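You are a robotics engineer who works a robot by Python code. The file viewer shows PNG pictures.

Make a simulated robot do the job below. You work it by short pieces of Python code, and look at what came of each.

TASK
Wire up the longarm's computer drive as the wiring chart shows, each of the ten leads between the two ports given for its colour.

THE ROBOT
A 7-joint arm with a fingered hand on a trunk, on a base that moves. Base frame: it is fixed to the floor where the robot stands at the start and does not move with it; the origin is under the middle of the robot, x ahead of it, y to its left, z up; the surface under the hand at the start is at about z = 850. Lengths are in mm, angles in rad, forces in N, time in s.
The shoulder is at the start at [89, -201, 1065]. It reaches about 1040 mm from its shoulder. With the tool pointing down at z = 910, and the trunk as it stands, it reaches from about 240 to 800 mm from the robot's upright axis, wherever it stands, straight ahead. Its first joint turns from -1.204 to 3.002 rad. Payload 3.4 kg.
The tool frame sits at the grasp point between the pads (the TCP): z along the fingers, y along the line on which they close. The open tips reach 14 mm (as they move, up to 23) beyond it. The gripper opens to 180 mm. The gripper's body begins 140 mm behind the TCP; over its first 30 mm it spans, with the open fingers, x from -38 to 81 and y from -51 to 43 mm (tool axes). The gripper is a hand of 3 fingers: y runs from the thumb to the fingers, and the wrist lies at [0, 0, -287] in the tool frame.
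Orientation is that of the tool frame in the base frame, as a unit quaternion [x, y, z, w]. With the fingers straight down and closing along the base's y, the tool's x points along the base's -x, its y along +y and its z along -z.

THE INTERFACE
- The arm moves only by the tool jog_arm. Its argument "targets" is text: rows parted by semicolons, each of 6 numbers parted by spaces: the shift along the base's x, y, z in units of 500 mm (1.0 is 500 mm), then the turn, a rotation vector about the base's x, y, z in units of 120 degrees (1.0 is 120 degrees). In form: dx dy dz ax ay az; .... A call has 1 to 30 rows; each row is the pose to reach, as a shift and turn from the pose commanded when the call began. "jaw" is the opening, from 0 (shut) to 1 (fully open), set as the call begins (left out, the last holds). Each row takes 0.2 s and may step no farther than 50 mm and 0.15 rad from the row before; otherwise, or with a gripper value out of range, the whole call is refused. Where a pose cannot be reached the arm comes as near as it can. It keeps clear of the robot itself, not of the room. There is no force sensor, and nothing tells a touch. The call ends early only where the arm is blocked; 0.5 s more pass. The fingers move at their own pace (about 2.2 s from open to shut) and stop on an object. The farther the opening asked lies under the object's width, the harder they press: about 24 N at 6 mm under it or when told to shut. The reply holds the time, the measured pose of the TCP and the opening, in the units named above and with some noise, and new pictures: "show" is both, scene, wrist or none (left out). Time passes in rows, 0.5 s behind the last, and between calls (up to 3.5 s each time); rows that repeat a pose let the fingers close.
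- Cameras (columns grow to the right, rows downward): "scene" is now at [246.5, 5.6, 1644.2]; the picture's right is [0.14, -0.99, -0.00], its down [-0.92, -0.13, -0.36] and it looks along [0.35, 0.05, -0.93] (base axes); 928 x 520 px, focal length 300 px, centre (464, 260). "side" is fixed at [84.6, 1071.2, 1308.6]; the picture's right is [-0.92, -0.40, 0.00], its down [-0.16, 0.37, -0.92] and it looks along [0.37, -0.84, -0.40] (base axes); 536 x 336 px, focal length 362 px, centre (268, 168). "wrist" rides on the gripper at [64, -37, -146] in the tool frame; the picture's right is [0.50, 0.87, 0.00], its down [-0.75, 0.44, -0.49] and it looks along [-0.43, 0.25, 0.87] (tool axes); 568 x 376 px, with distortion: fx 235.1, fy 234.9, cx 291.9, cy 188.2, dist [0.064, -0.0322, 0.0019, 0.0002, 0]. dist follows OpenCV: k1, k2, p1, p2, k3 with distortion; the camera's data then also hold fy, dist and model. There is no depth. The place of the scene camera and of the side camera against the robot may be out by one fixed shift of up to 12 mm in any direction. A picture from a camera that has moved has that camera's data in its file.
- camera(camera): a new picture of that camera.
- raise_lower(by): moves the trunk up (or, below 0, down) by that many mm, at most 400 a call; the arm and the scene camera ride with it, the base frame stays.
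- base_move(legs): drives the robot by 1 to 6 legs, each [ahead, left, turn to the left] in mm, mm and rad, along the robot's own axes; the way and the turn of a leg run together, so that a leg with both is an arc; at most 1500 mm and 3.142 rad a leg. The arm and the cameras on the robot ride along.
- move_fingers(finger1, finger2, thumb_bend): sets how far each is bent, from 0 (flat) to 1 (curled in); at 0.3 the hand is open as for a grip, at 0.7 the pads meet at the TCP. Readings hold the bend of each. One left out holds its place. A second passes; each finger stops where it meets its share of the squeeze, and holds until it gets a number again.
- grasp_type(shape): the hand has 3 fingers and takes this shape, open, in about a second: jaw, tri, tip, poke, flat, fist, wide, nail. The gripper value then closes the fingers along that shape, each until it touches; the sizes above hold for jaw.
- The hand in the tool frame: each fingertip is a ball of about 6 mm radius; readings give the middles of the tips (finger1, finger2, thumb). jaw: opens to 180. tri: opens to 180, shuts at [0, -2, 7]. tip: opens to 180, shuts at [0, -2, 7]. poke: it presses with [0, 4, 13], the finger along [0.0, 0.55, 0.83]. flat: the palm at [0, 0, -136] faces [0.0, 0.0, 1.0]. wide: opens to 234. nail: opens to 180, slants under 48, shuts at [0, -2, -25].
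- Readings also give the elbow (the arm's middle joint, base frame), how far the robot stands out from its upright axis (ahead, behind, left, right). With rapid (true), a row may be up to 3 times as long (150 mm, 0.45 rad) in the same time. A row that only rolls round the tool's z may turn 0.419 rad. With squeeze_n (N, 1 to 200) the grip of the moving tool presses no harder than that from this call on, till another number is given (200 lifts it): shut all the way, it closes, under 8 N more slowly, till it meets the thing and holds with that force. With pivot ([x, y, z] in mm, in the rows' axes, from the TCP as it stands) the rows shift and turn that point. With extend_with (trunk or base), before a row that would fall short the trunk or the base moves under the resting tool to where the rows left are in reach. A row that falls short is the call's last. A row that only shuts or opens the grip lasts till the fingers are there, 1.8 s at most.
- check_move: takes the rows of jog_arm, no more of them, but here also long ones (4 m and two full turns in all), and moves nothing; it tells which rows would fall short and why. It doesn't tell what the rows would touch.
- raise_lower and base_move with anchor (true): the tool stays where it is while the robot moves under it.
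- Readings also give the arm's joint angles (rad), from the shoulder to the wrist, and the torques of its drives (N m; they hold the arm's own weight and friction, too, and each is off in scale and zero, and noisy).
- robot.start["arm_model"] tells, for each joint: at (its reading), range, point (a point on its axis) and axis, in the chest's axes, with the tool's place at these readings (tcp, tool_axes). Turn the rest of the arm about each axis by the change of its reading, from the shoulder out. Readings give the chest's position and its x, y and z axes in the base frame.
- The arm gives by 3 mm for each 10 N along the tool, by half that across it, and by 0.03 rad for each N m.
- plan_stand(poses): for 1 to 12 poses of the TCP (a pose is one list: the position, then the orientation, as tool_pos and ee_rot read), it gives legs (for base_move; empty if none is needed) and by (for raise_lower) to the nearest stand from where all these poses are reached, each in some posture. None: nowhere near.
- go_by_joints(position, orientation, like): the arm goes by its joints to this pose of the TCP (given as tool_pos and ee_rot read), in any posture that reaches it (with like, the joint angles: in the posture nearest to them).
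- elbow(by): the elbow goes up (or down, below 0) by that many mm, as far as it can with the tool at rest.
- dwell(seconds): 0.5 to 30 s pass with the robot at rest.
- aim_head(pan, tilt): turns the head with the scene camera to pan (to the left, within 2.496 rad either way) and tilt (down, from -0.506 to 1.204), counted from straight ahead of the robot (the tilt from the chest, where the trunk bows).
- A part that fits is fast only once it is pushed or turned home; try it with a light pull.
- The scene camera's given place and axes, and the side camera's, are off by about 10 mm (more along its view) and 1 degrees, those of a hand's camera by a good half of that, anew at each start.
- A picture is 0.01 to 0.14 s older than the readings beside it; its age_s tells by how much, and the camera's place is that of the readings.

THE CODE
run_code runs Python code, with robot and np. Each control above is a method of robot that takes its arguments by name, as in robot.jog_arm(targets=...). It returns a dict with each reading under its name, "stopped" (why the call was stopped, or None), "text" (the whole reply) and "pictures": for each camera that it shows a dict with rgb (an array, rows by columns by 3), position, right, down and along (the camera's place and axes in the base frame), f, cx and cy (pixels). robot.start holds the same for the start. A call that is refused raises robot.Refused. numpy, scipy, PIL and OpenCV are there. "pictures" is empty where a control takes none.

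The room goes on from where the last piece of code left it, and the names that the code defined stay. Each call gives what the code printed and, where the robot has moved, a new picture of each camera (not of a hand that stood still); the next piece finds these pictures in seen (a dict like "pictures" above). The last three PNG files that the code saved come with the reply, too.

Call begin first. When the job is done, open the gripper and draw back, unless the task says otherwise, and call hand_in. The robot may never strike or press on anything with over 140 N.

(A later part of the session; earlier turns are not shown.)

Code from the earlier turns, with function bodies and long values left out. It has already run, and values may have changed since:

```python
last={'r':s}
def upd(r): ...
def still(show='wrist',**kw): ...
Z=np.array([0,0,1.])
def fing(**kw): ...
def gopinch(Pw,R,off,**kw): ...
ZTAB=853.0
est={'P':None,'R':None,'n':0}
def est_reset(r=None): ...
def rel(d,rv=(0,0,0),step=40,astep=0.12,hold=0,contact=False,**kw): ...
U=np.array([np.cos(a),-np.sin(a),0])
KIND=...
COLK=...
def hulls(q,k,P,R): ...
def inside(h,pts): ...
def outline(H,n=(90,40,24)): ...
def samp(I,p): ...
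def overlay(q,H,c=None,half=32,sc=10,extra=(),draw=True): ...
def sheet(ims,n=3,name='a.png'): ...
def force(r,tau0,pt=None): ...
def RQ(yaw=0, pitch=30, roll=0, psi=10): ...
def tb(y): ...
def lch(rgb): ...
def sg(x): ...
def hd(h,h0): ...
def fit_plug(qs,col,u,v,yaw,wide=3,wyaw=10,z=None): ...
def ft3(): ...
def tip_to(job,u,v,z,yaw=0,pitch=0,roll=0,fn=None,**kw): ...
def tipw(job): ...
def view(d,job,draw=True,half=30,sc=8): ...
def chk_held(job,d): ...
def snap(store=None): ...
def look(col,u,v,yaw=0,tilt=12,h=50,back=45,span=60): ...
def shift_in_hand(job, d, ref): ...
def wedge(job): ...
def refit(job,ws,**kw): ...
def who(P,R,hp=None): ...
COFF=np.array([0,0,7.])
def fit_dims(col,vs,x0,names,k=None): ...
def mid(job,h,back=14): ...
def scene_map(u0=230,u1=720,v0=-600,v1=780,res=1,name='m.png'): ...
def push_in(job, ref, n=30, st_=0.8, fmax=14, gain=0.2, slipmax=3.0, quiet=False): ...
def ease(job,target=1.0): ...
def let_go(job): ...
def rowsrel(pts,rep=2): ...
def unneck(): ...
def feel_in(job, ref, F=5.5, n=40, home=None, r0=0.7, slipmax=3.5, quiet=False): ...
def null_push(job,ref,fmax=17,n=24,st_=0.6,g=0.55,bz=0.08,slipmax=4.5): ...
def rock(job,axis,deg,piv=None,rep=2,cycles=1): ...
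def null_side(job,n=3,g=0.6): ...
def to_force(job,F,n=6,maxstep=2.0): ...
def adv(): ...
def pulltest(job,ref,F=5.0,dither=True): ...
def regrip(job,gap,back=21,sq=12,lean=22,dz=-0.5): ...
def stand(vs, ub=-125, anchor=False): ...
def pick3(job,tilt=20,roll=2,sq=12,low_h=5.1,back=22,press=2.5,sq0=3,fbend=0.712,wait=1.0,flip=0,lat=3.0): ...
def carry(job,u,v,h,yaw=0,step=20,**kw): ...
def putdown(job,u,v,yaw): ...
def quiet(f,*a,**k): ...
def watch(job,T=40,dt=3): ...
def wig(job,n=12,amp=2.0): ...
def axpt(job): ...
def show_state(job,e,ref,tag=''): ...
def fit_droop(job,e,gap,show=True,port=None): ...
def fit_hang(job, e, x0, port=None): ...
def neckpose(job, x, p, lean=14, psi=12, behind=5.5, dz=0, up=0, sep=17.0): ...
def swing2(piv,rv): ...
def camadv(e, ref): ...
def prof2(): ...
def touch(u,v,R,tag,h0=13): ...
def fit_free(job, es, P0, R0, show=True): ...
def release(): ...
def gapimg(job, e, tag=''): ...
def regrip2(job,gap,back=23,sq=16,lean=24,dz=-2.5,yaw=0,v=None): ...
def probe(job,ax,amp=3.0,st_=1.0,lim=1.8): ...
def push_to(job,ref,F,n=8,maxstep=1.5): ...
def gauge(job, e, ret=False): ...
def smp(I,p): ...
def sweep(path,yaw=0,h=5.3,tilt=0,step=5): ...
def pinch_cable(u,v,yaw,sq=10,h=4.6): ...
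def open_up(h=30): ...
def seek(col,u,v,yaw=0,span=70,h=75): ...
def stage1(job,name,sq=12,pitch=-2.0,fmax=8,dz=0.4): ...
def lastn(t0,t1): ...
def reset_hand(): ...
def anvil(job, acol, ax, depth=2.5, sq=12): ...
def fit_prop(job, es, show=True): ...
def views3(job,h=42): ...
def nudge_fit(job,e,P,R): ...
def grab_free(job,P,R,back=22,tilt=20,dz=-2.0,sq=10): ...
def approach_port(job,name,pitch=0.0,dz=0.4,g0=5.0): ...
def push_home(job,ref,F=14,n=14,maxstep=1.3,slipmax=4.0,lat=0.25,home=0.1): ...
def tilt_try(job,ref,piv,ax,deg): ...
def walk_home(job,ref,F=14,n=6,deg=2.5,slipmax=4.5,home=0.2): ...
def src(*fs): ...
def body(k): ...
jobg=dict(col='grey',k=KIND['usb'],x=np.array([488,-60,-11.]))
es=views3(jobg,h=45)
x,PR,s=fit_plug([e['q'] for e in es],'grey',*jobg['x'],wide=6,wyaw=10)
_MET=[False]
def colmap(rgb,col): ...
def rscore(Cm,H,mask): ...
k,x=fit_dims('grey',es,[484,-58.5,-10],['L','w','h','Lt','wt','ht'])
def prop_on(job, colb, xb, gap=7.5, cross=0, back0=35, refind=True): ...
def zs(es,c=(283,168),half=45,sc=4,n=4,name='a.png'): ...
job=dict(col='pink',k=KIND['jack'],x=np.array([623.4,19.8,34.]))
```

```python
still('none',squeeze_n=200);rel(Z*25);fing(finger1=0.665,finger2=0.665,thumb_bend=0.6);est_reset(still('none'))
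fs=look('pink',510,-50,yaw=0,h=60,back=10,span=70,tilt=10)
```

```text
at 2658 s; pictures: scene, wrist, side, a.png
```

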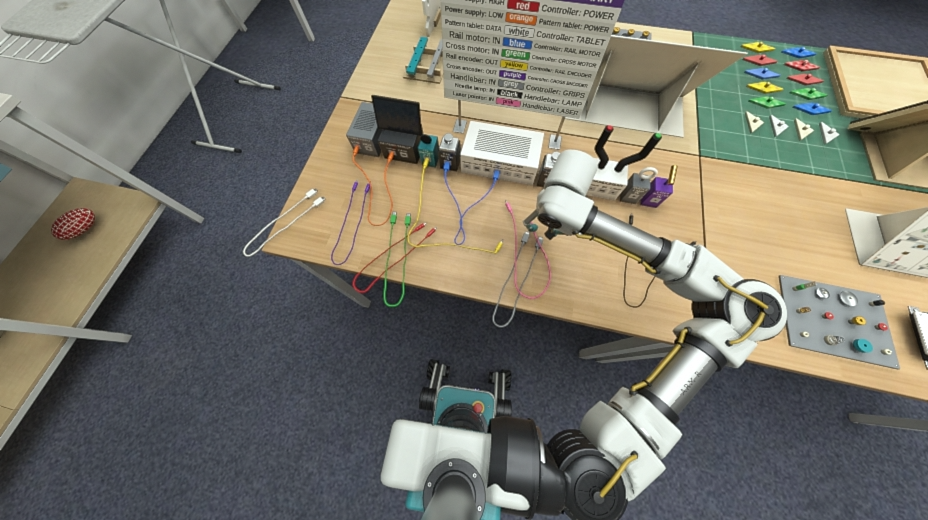

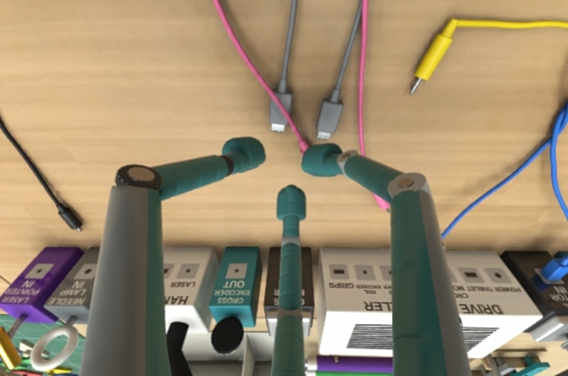

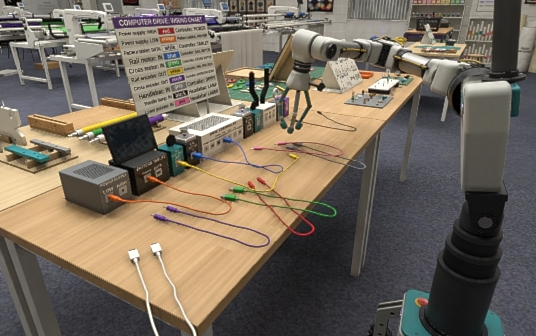

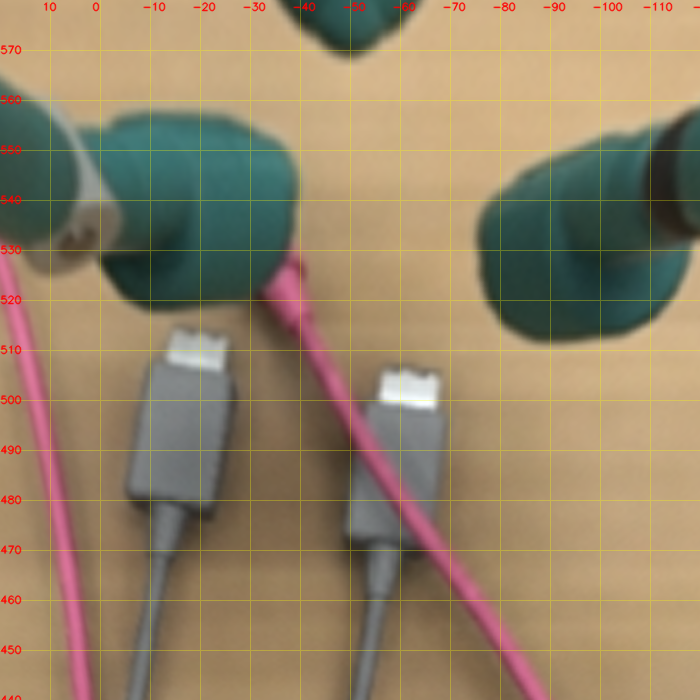

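```python
job['x']=np.array([537,-28,28.])
es=views3(job);P,R=fit_prop(job,es)
```

```text
front [545.9 -23.9 858.9] pitch -9.0 yaw 25.2 score 6.11; axis at the grip 9.3 over the table
at 2667 s; pictures: scene, wrist, side, a.png
```

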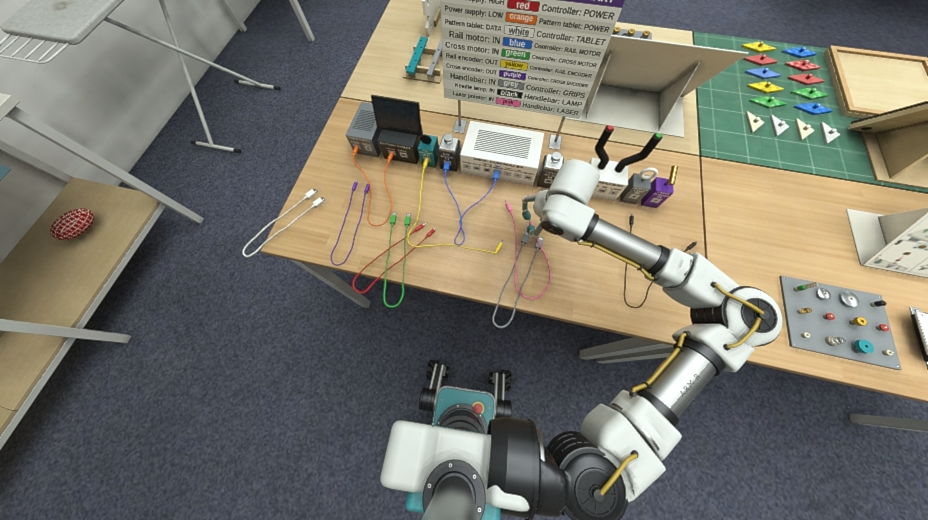

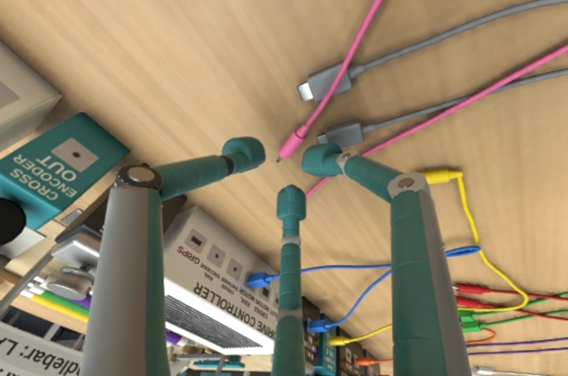

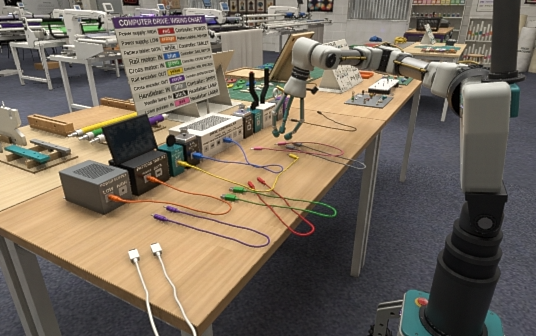

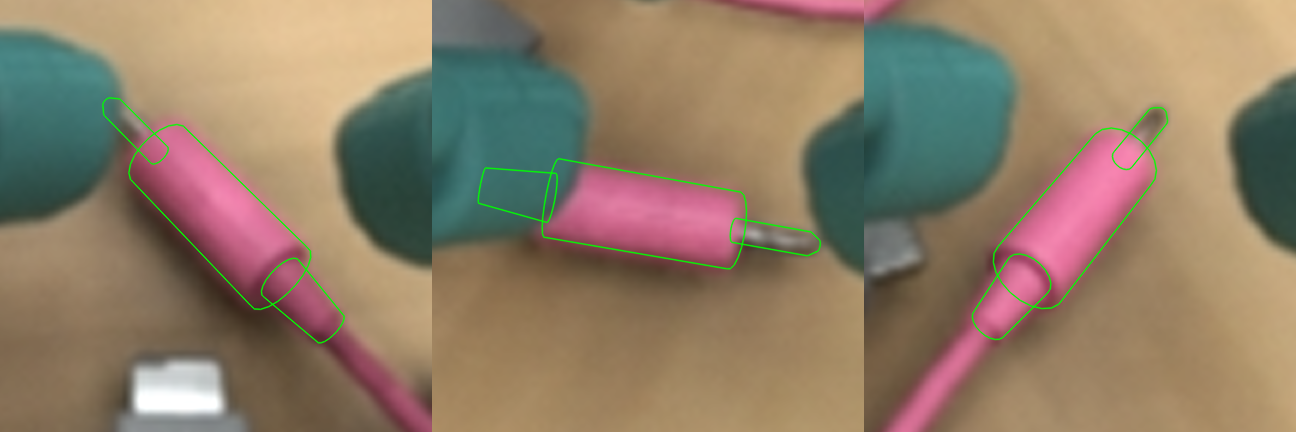

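```python
g=grab_free(job,P,R,back=21,dz=-2.6)
rel(Z*8,step=3,contact=True);e=snap();g.append(e);refit(job,[e['w'],snap()['w']],spitch=1.0,sdepth=0.5);job['ref0']=e
sheet([view(x,job) for x in g],4)
```

```text
nudge [0.4 0.5]
nudge [-0.5 -1. ]
3 N [[5.4, 1.6, 6.7], [-3.8, 2.7, 8.0], [-0.3, -19.1, 6.6]]
10 N [[5.4, 1.6, 6.7], [-2.9, 1.9, 8.6], [-0.3, -18.3, 7.5]] [ 1.   0.2 -1.4]
hand fit: shift [ 1.43 -0.09  0.03] yaw,pitch,roll [ 1.37 -0.49 -0.  ] score 6.02 0.63
in hand [-19.12  -6.84  11.79] [-0.94  0.02  0.35] tips on plug [[-24.5, 9.0, -3.8], [-16.1, 9.1, -2.7], [-19.4, -11.0, -2.6]]
at 2679 s; pictures: scene, wrist, side, a.png
```

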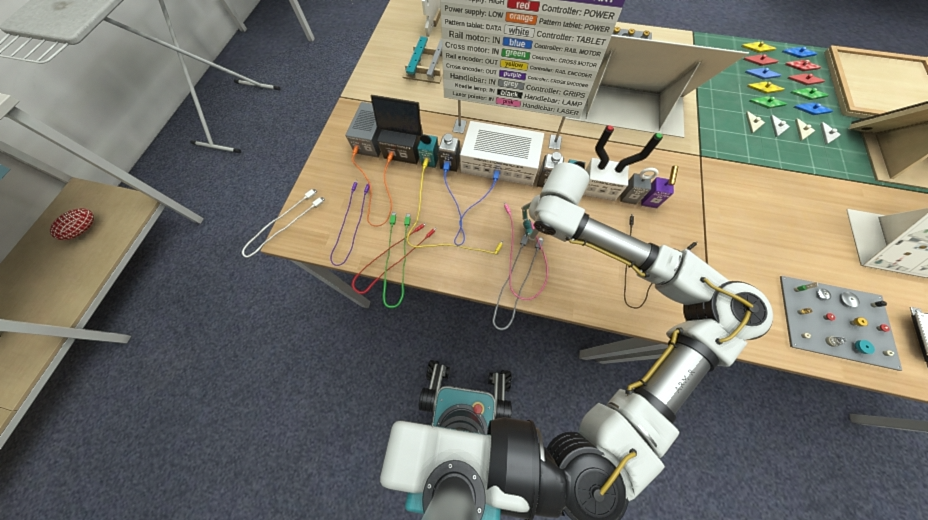

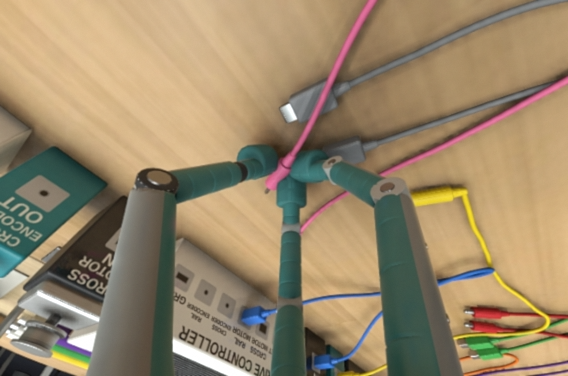

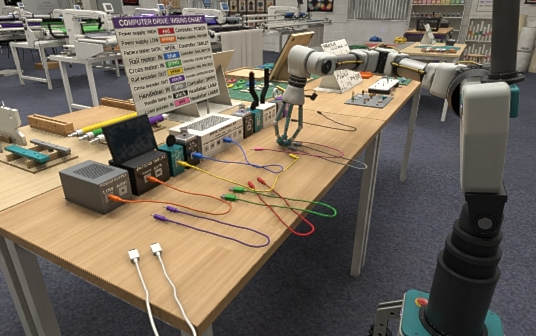

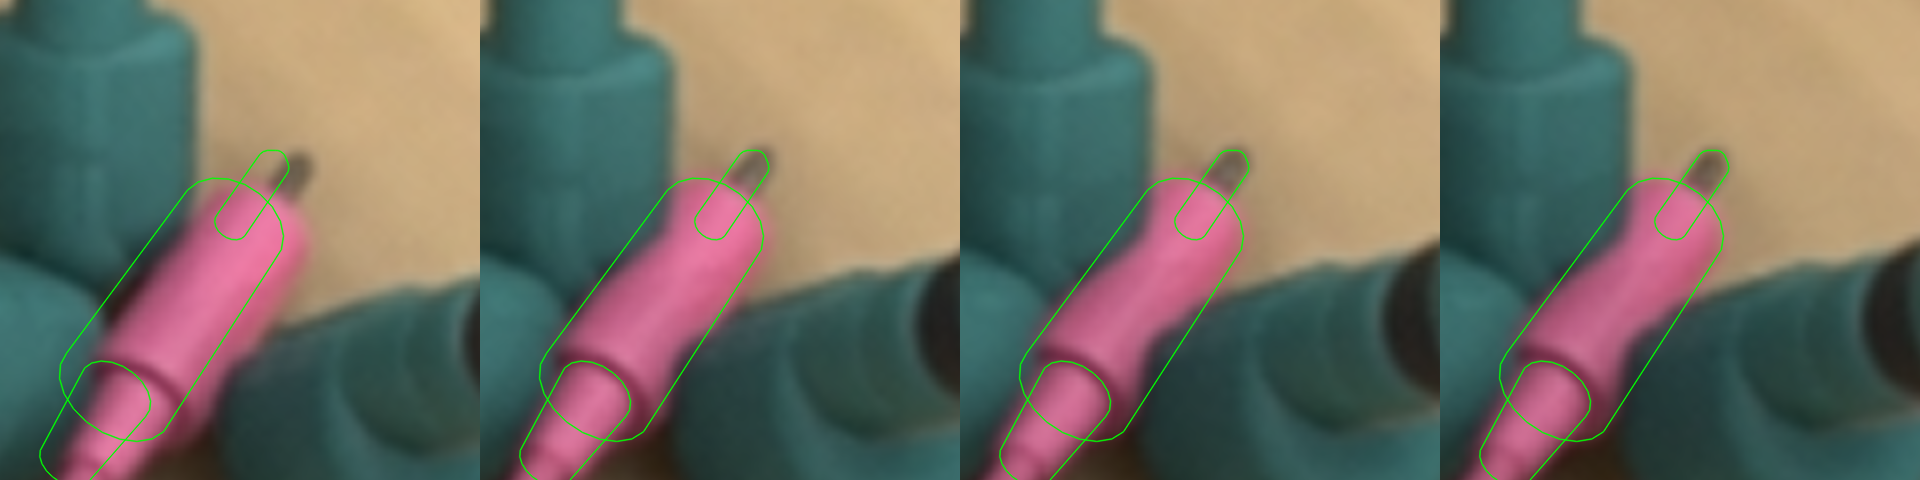

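```python
carry(job,575,-40,45,yaw=5,step=10)
carry(job,590,-130,55,yaw=-15,step=12)
stand(-320)
e=snap();print(chk_held(job,e),shift_in_hand(job,e,job['ref0']),tipw(job))
scene_map(res=1.2)
```

```text
at [575. -40. 898.] held 0.64 [0.06 0.24 0.98]
at [ 590. -130.  908.] held 0.62 [0.11 0.45 0.97]
base at [-129.5, -106.2, -0.004] tool [ 559. -280.  913.]
0.5990335940676723 [0.22 0.46 0.97] [ 590.84 -296.32  909.11]
at 2689 s; pictures: scene, wrist, side, m.png
```

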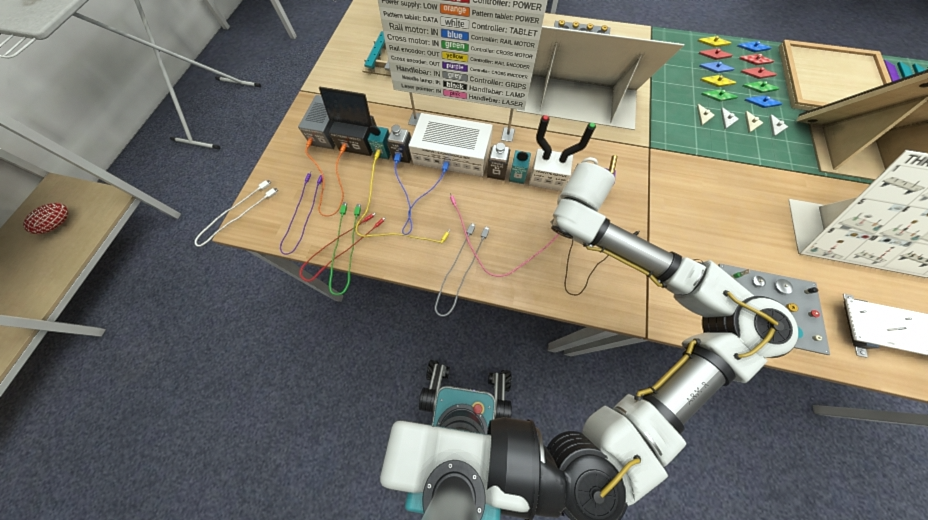

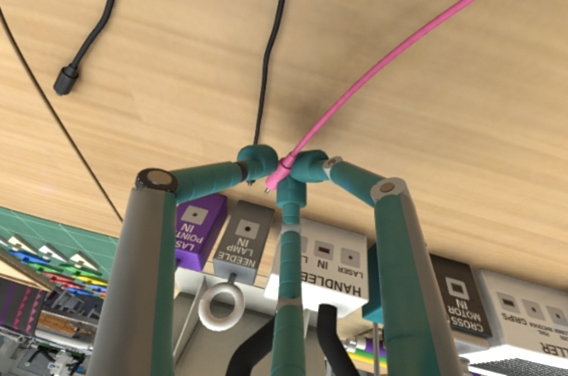

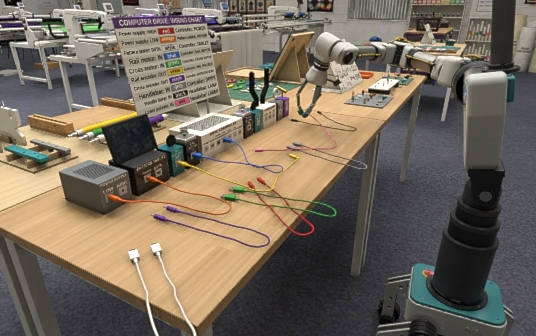

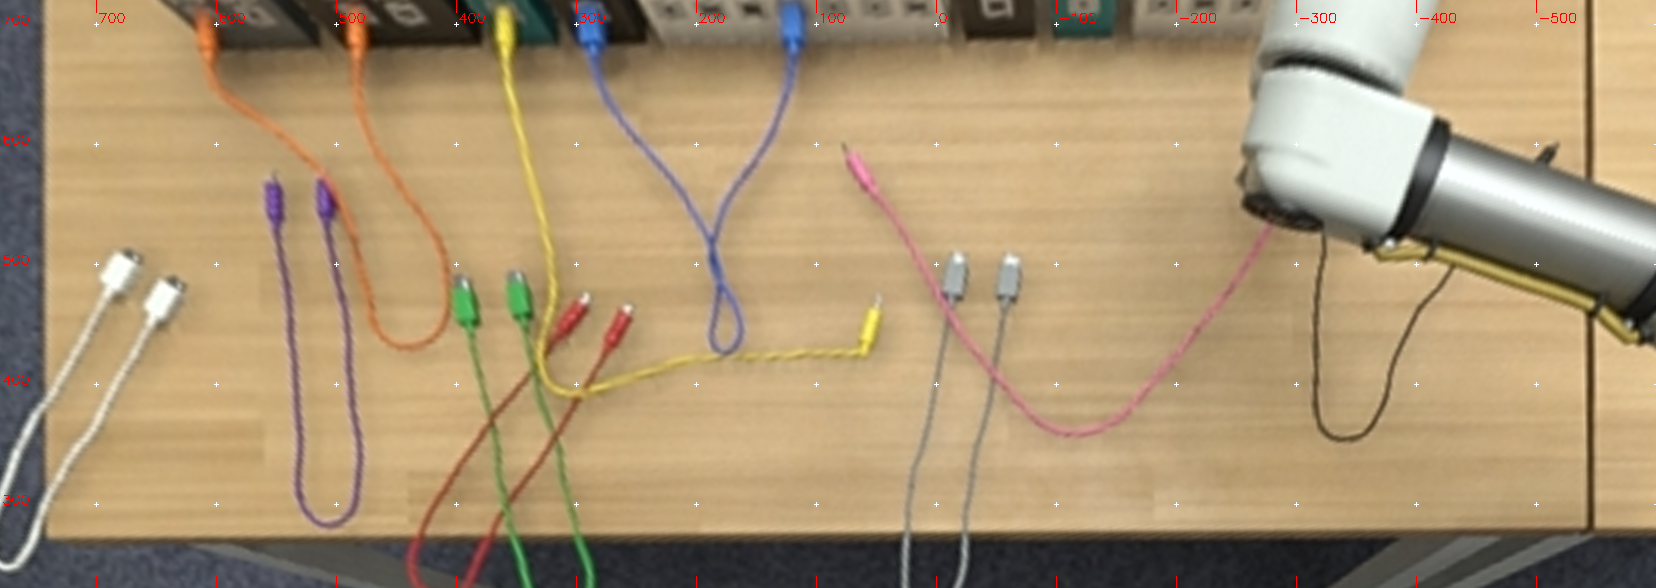

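```python
stand(-410)
ref=approach_port(job,'laserIN',pitch=-2.0,g0=5.5)
print(job['port'],tipw(job),who(est['P']+U*18,est['R']))
sheet([view(ref,job),view(ref,job,draw=False)],2)
```

```text
base at [-147.3, -187.1, -0.007] tool [ 554. -367.  912.]
Traceback (most recent call last):
  File "code53", line 49, in safe
    return goto(P,R,**kw)
  File "code21", line 30, in goto
    return rel(*delta(P,R),**kw)
  File "code21", line 24, in rel
    est_update(d/k,rv/k,r,contact)
    ~~~~~~~~~~^^^^^^^^^^^^^^^^^^^^
  File "code53", line 11, in est_update
    raise RuntimeError('pose off the command by %s %s'%(e,er))
RuntimeError: pose off the command by [0.18 8.66 1.93] [-0.01 -0.01 -0.  ]
at 2696 s; pictures: scene, wrist, side
```

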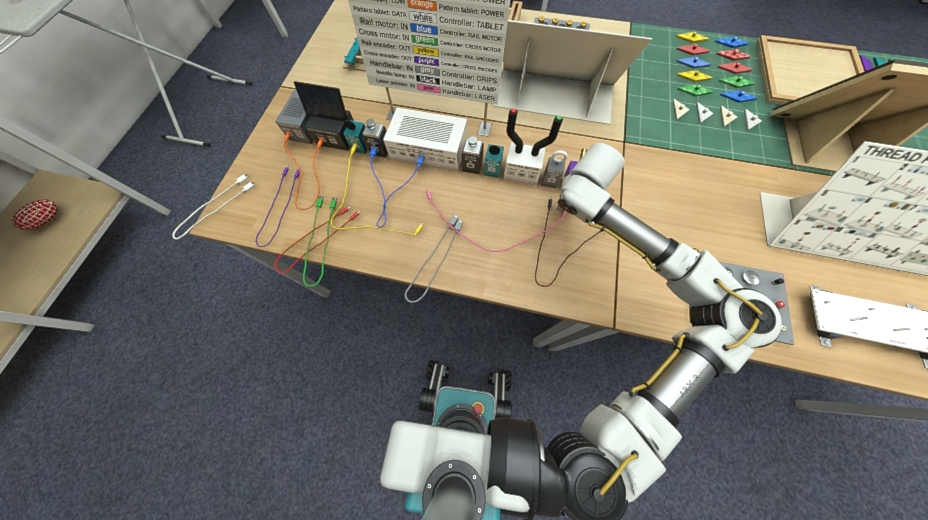

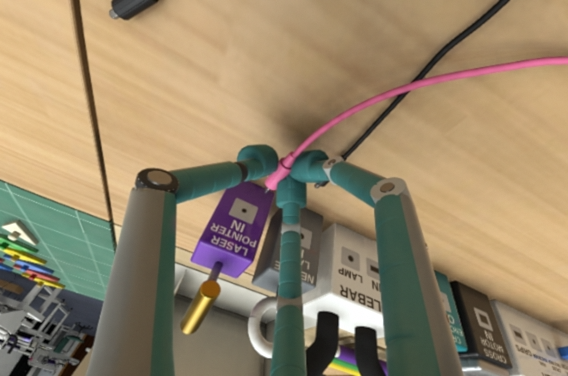

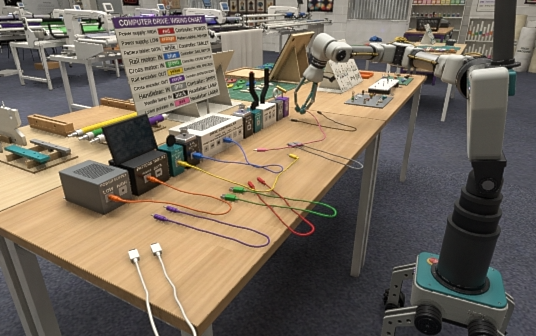

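```python
for i in range(3):
    r=upd(robot.dwell(seconds=1));print(r['robot x, y, heading'],r['tool_pos'],r['chest position'])
est_reset(still('none'));e=snap();print(chk_held(job,e),shift_in_hand(job,e,job['ref0']),tipw(job))
scene_map(res=1.2)
```

```text
[-145.4, -187.9, 0.001] [573.9, -415.6, 901.6] [-89.2, -192.6, 1102.3]
[-145.4, -187.9, 0.001] [573.9, -415.8, 901.6] [-89.2, -192.5, 1102.3]
[-145.4, -187.9, 0.001] [573.9, -415.8, 901.6] [-89.2, -192.6, 1102.3]
0.6160728140151328 [0.44 0.13 0.96] [ 645.52 -366.77  896.32]
at 2701 s; pictures: scene, wrist, side, m.png
```

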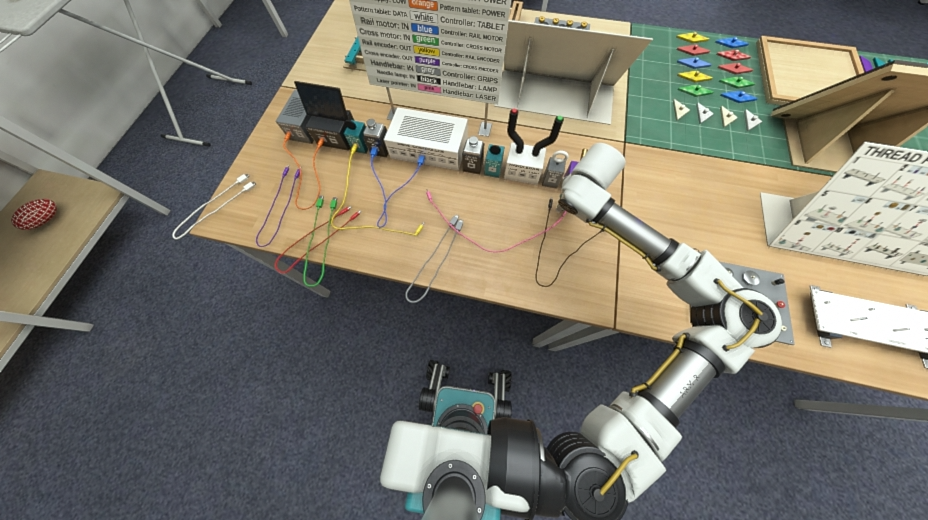

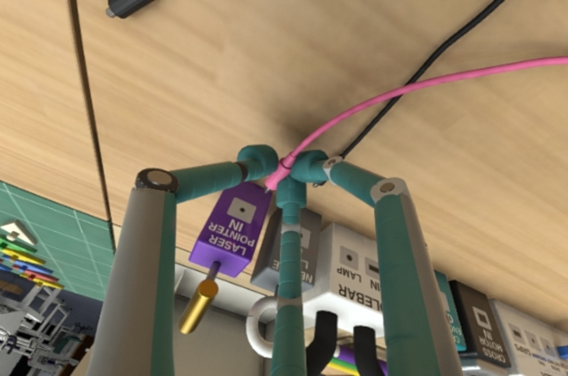

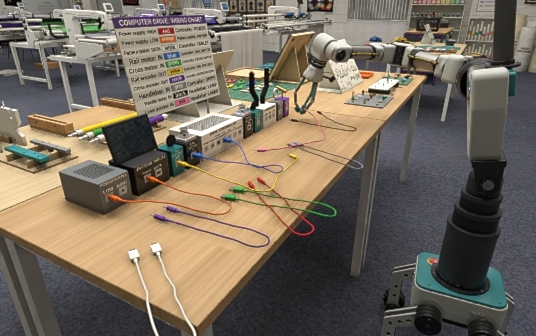

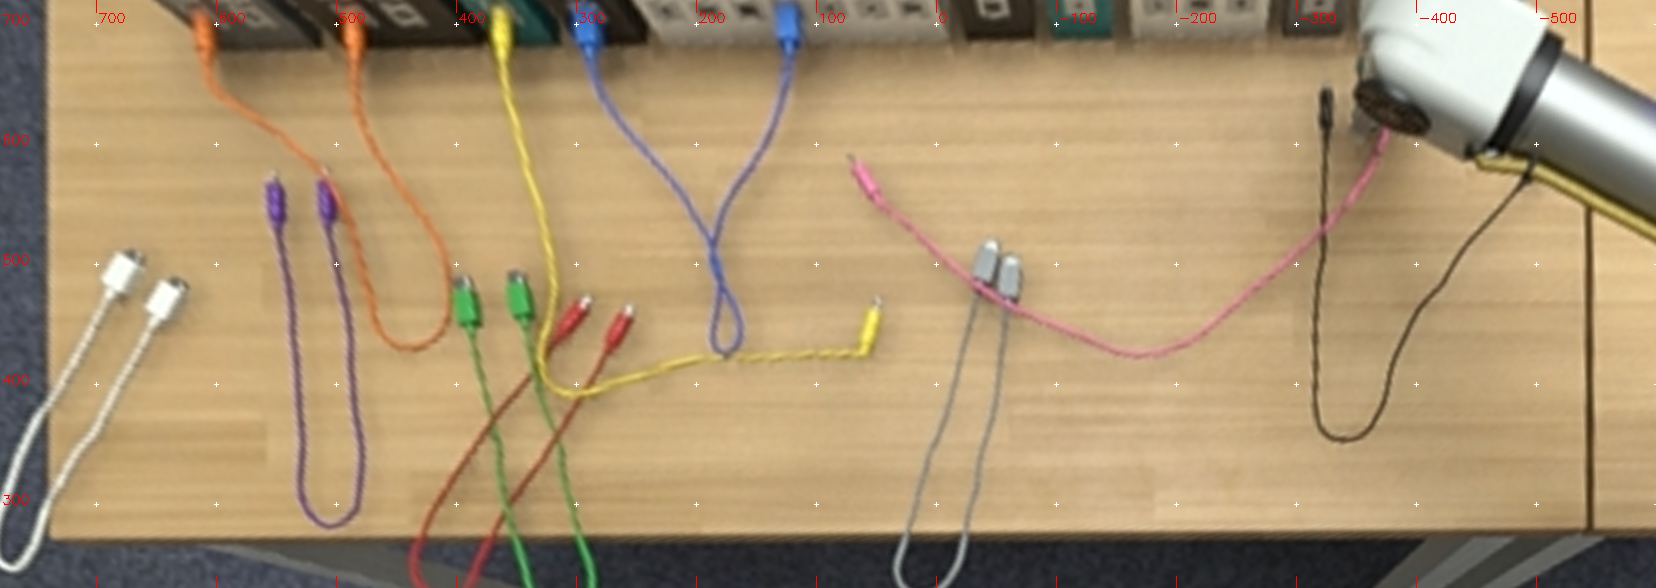

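```python
ref=approach_port(job,'laserIN',pitch=-2.0,g0=5.5)
print(job['port'],tipw(job),who(est['P']+U*18,est['R']))
sheet([view(ref,job),view(ref,job,draw=False)],2)
```

```text
at [ 646. -376.  891.] held 0.63 [0.37 0.18 0.97]
18 hole [-374.96  892.53    0.98]
11 hole [-375.04  892.16    0.98]
hand fit: shift [0.07 0.09 0.04] yaw,pitch,roll [-1.67 -0.23  0.  ] score 6.04 0.63
in hand [-19.17  -7.29  11.86] [-0.94 -0.01  0.35] tips on plug [[-23.4, 9.3, -3.6], [-16.4, 9.1, -2.7], [-20.0, -9.7, -2.3]]
(np.float64(-374.9980945202708), np.float64(892.3429625113804)) [ 681.1  -375.2   892.85] (30, -0.6, array([  -5., -351.,  937.]), 32.2)
at 2706 s; pictures: scene, wrist, side, a.png
```

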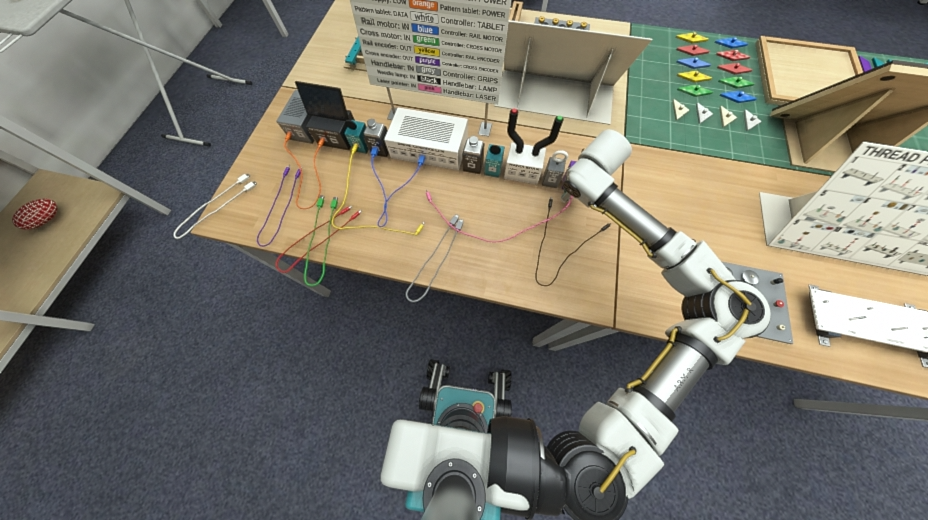

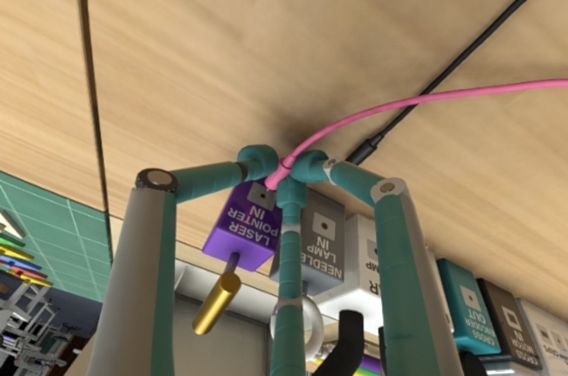

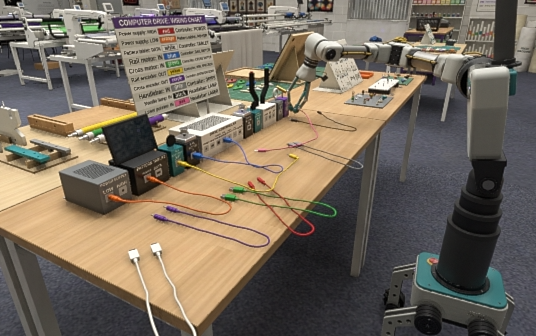

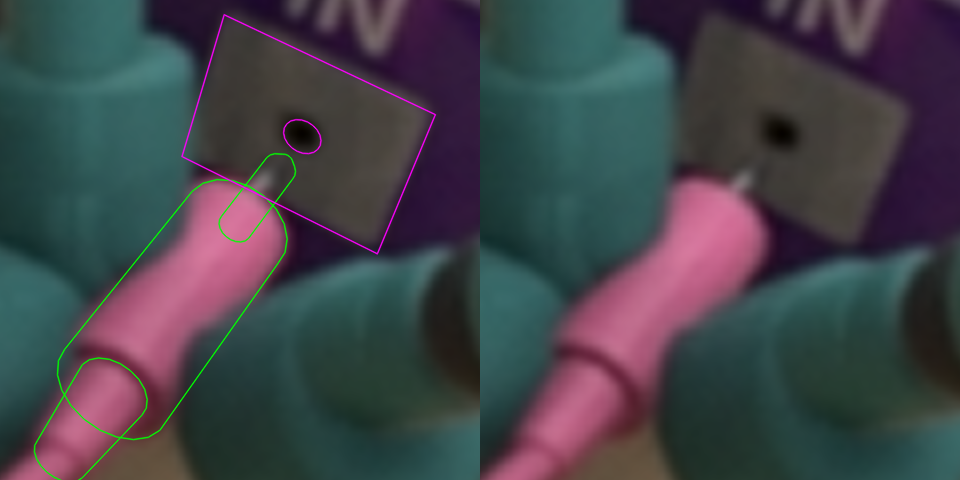

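```python
seq=push_in(job,ref,n=26,st_=1.0,fmax=8,gain=0.15,slipmax=2.0)
print('gauge',gauge(job,seq[-1]),ft3())
sheet([view(ref,job)]+[view(e,job,draw=False) for e in [seq[min(2,len(seq)-1)],seq[len(seq)//2],seq[-1]]],4)
```

```text
cmd -4.4 depth -4.3 slip 0.0 (1.00) F [ 0.3 -0.1 -0.4] v,z [-0.2  0.5]
cmd -3.4 depth -3.4 slip 0.0 (1.00) F [ 0.1 -0.1  0. ] v,z [-0.2  0.5]
cmd -2.4 depth -2.4 slip 0.0 (1.00) F [ 0.2 -0.1 -0.5] v,z [-0.2  0.5]
cmd -1.4 depth -1.3 slip 0.0 (1.00) F [ 0.3 -0.1 -0.6] v,z [-0.2  0.5]
cmd -0.4 depth -0.1 slip 0.1 (1.00) F [ 1.  -0.1 -0.9] v,z [-0.2  0.5]
cmd 0.6 depth 0.6 slip 0.1 (1.00) F [0. 0. 0.] v,z [-0.2  0.4]
cmd 1.6 depth 1.6 slip 0.1 (1.00) F [ 0.3 -0.2 -0.6] v,z [-0.2  0.4]
cmd 2.6 depth 1.9 slip 0.2 (0.99) F [-1.3 -0.1  0.3] v,z [-0.2  0.4]
cmd 3.6 depth 2.4 slip 0.3 (0.99) F [-2.7 -0.2  0.4] v,z [-0.2  0.4]
cmd 4.6 depth 2.8 slip 0.6 (0.99) F [-3.5 -0.3  0.1] v,z [-0.2  0.4]
cmd 5.6 depth 3.5 slip 0.7 (0.99) F [-4.3 -0.5 -0.3] v,z [-0.2  0.4]
cmd 6.6 depth 5.1 slip 0.6 (0.99) F [-2.6 -0.5 -0.7] v,z [-0.2  0.4]
cmd 7.6 depth 5.5 slip 0.8 (0.98) F [-4.  -0.6  0. ] v,z [-0.2  0.4]
cmd 8.6 depth 6.8 slip 0.7 (0.98) F [-3.3 -0.4 -0.9] v,z [-0.2  0.4]
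cmd 9.6 depth 6.8 slip 1.0 (0.98) F [-5.4 -0.4  0. ] v,z [-0.2  0.4]
cmd 10.6 depth 6.9 slip 1.2 (0.97) F [-7.5 -0.4 -0.1] v,z [-0.2  0.4]
cmd 11.6 depth 7.0 slip 1.6 (0.97) F [-8.6 -0.2  0.1] v,z [-0.2  0.4]
end: force peak 8.6 depth 7.0
gauge 4.6 [[5.2, 1.8, 7.6], [-2.6, 2.2, 6.9], [0.4, -16.9, 6.9]]
at 2721 s; pictures: scene, wrist, side, a.png
```

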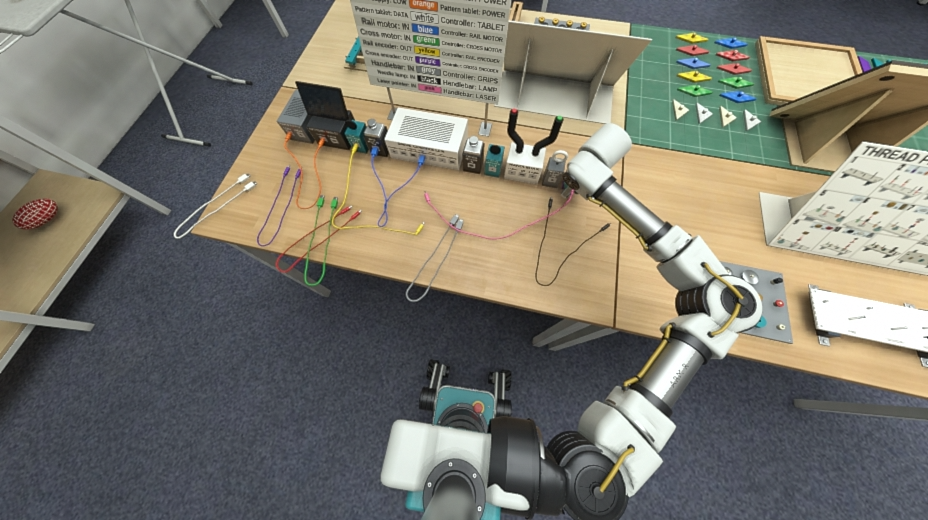

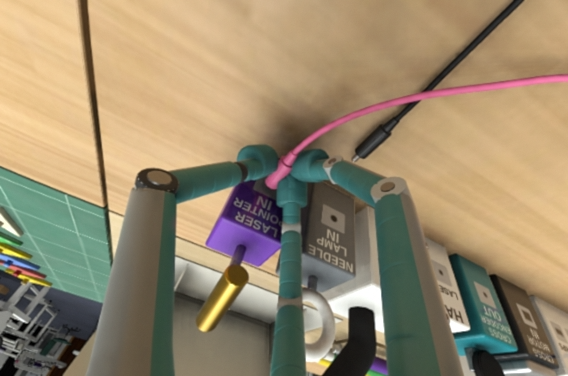

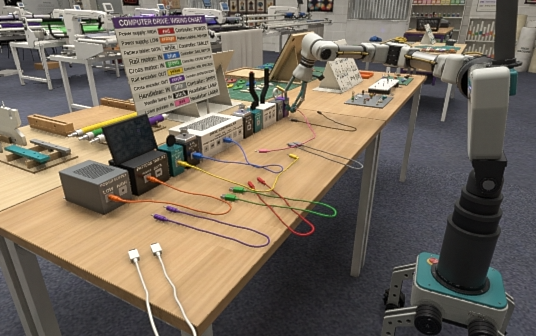

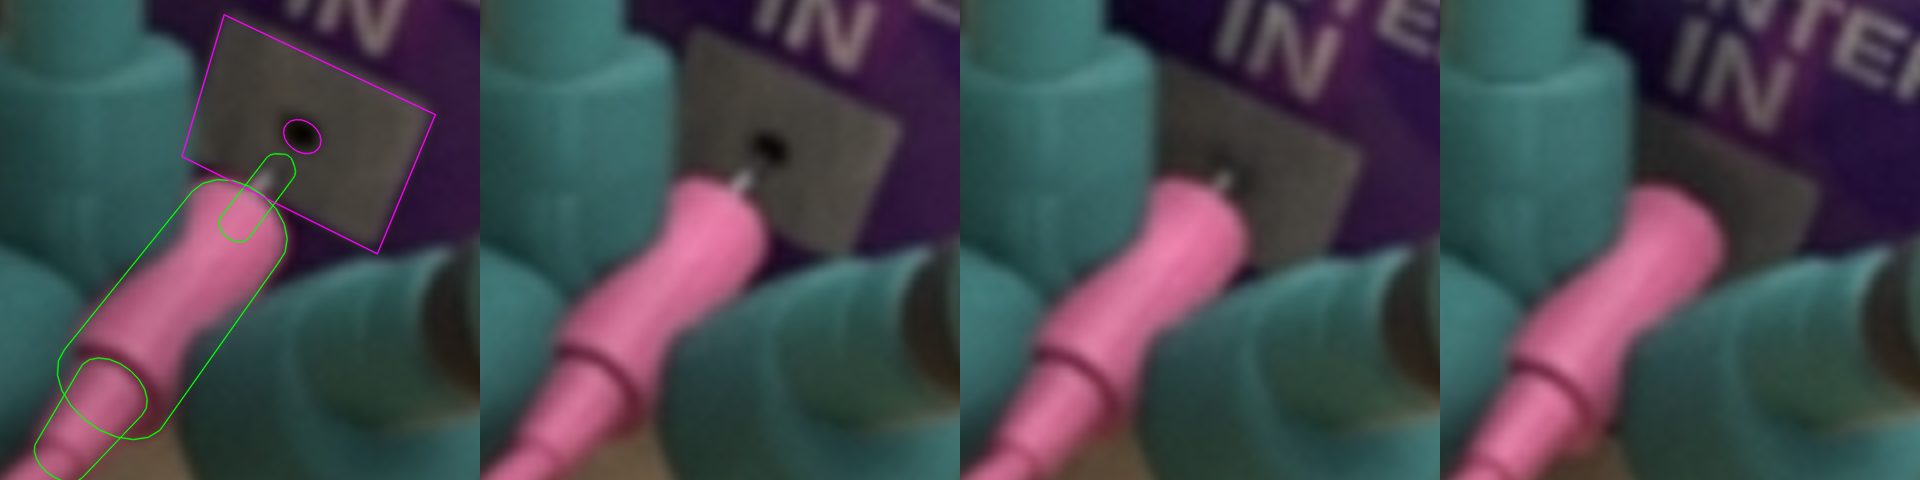

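```python
print(ease(job,1.5));still('none',jaw=0,squeeze_n=14);upd(robot.dwell(seconds=0.5));print(ft3(),null_side(job));e=snap();show_state(job,e,ref)
seq,why=walk_home(job,ref)
f=force(last['r'],job['tau0']);print(who(est['P']+U*0.3*f[0],est['R']))
sheet([gauge(job,x,True)[1] for x in [e,seq[len(seq)//2],seq[-1]]],3)
```

```text
[-1.13 -0.6  -1.31]
[[5.2, 1.8, 7.6], [-2.6, 2.2, 6.9], [-0.4, -17.0, 5.8]] [-0.5  0.4  0.2]
 F [-0.3  0.5  0.1] slip 0.7 depth 7.0 [[5.2, 1.8, 7.6], [-2.6, 2.2, 6.9], [-0.4, -17.0, 5.8]]
push F [-14.    0.    1.4] slip 3.1 depth 7.7 gauge 4.1 force | rock F [-11.8  -0.8   1.6] slip 3.9 depth 7.8 gauge 4.1 [-0.4, -17.0, 5.8]
push F [-11.7   0.4   0.2] slip 3.9 depth 8.7 gauge 3.7 clearance | 
end: clearance
(30, 0.8, array([  -7., -352.,  936.]), 30.0)
at 2733 s; pictures: scene, wrist, side, a.png
```

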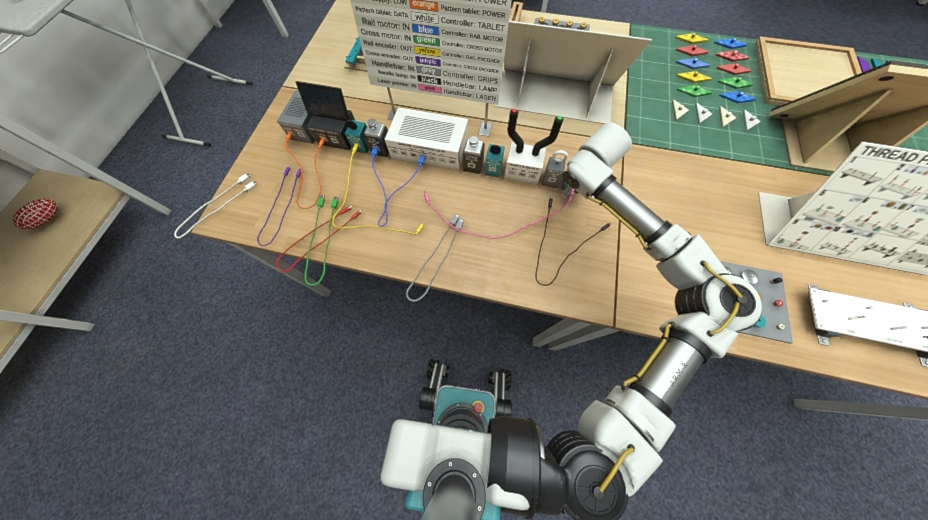

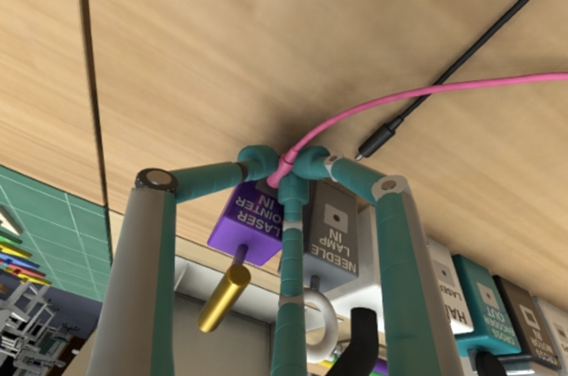

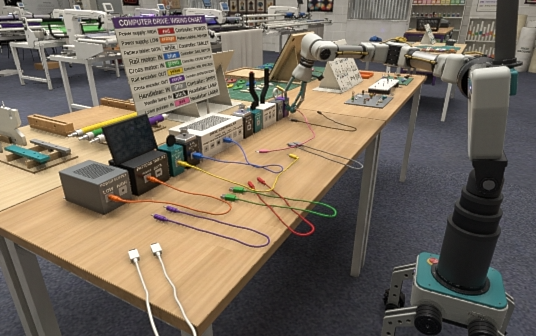

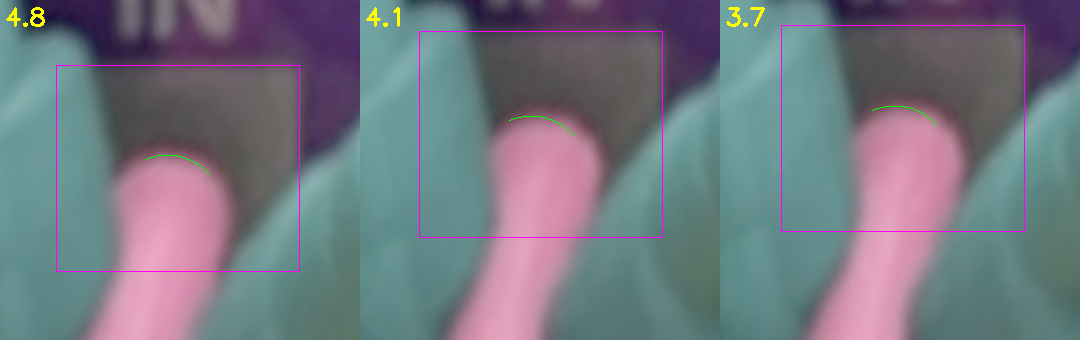

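```python
print(ease(job,0.5));release()
g=regrip2(job,3.7,sq=15,dz=-2.0);print(null_side(job));ref=snap()
seq,why=walk_home(job,ref)
f=force(last['r'],job['tau0']);print(who(est['P']+U*0.3*f[0],est['R']))
sheet([gauge(job,x,True)[1] for x in [g[1],seq[0],seq[-1]]],3)
```

```text
[-0.57  0.27 -0.58]
fit [ 669.38 -375.76    1.66] 0.62 [[6.5, 4.3, 7.6], [-5.8, 3.3, 8.2], [-0.6, -22.2, 5.6]]
fit [ 670.15 -375.47   -0.25] 0.91
4 N [[3.8, 1.7, 7.6], [-5.2, 1.8, 7.4], [0.7, -19.2, 6.8]] [-0.5 -1.4 -0.1]
10 N [[4.7, 0.6, 8.0], [-3.8, 1.2, 6.8], [0.2, -18.1, 7.7]] [-0.8 -1.8 -0.5]
15 N [[4.7, 0.6, 8.0], [-3.8, 1.2, 6.8], [-0.1, -17.4, 7.2]] [-0.5 -2.2 -0.5]
[ 1.2 -0.9 -1.1]
push F [-14.1  -0.9   1. ] slip 1.8 depth 10.4 gauge 3.8 force | rock F [-12.3  -0.6   0.3] slip 2.0 depth 10.9 gauge 3.6 [-0.1, -17.4, 7.2]
push F [-13.9  -0.9   0.7] slip 2.5 depth 14.5 gauge -1.5 force | rock F [-11.6  -2.2   2.4] slip 2.6 depth 15.1 gauge -1.5 [-0.1, -17.4, 7.2]
push F [-14.3  -1.3   1.4] slip 3.1 depth 14.9 gauge -1.5 force | rock F [-13.   -2.1   1.8] slip 3.5 depth 14.9 gauge -1.5 [-0.1, -17.4, 7.2]
end: home
(30, 3.1, array([  -9., -352.,  937.]), 27.1)
at 2768 s; pictures: scene, wrist, side, a.png
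```

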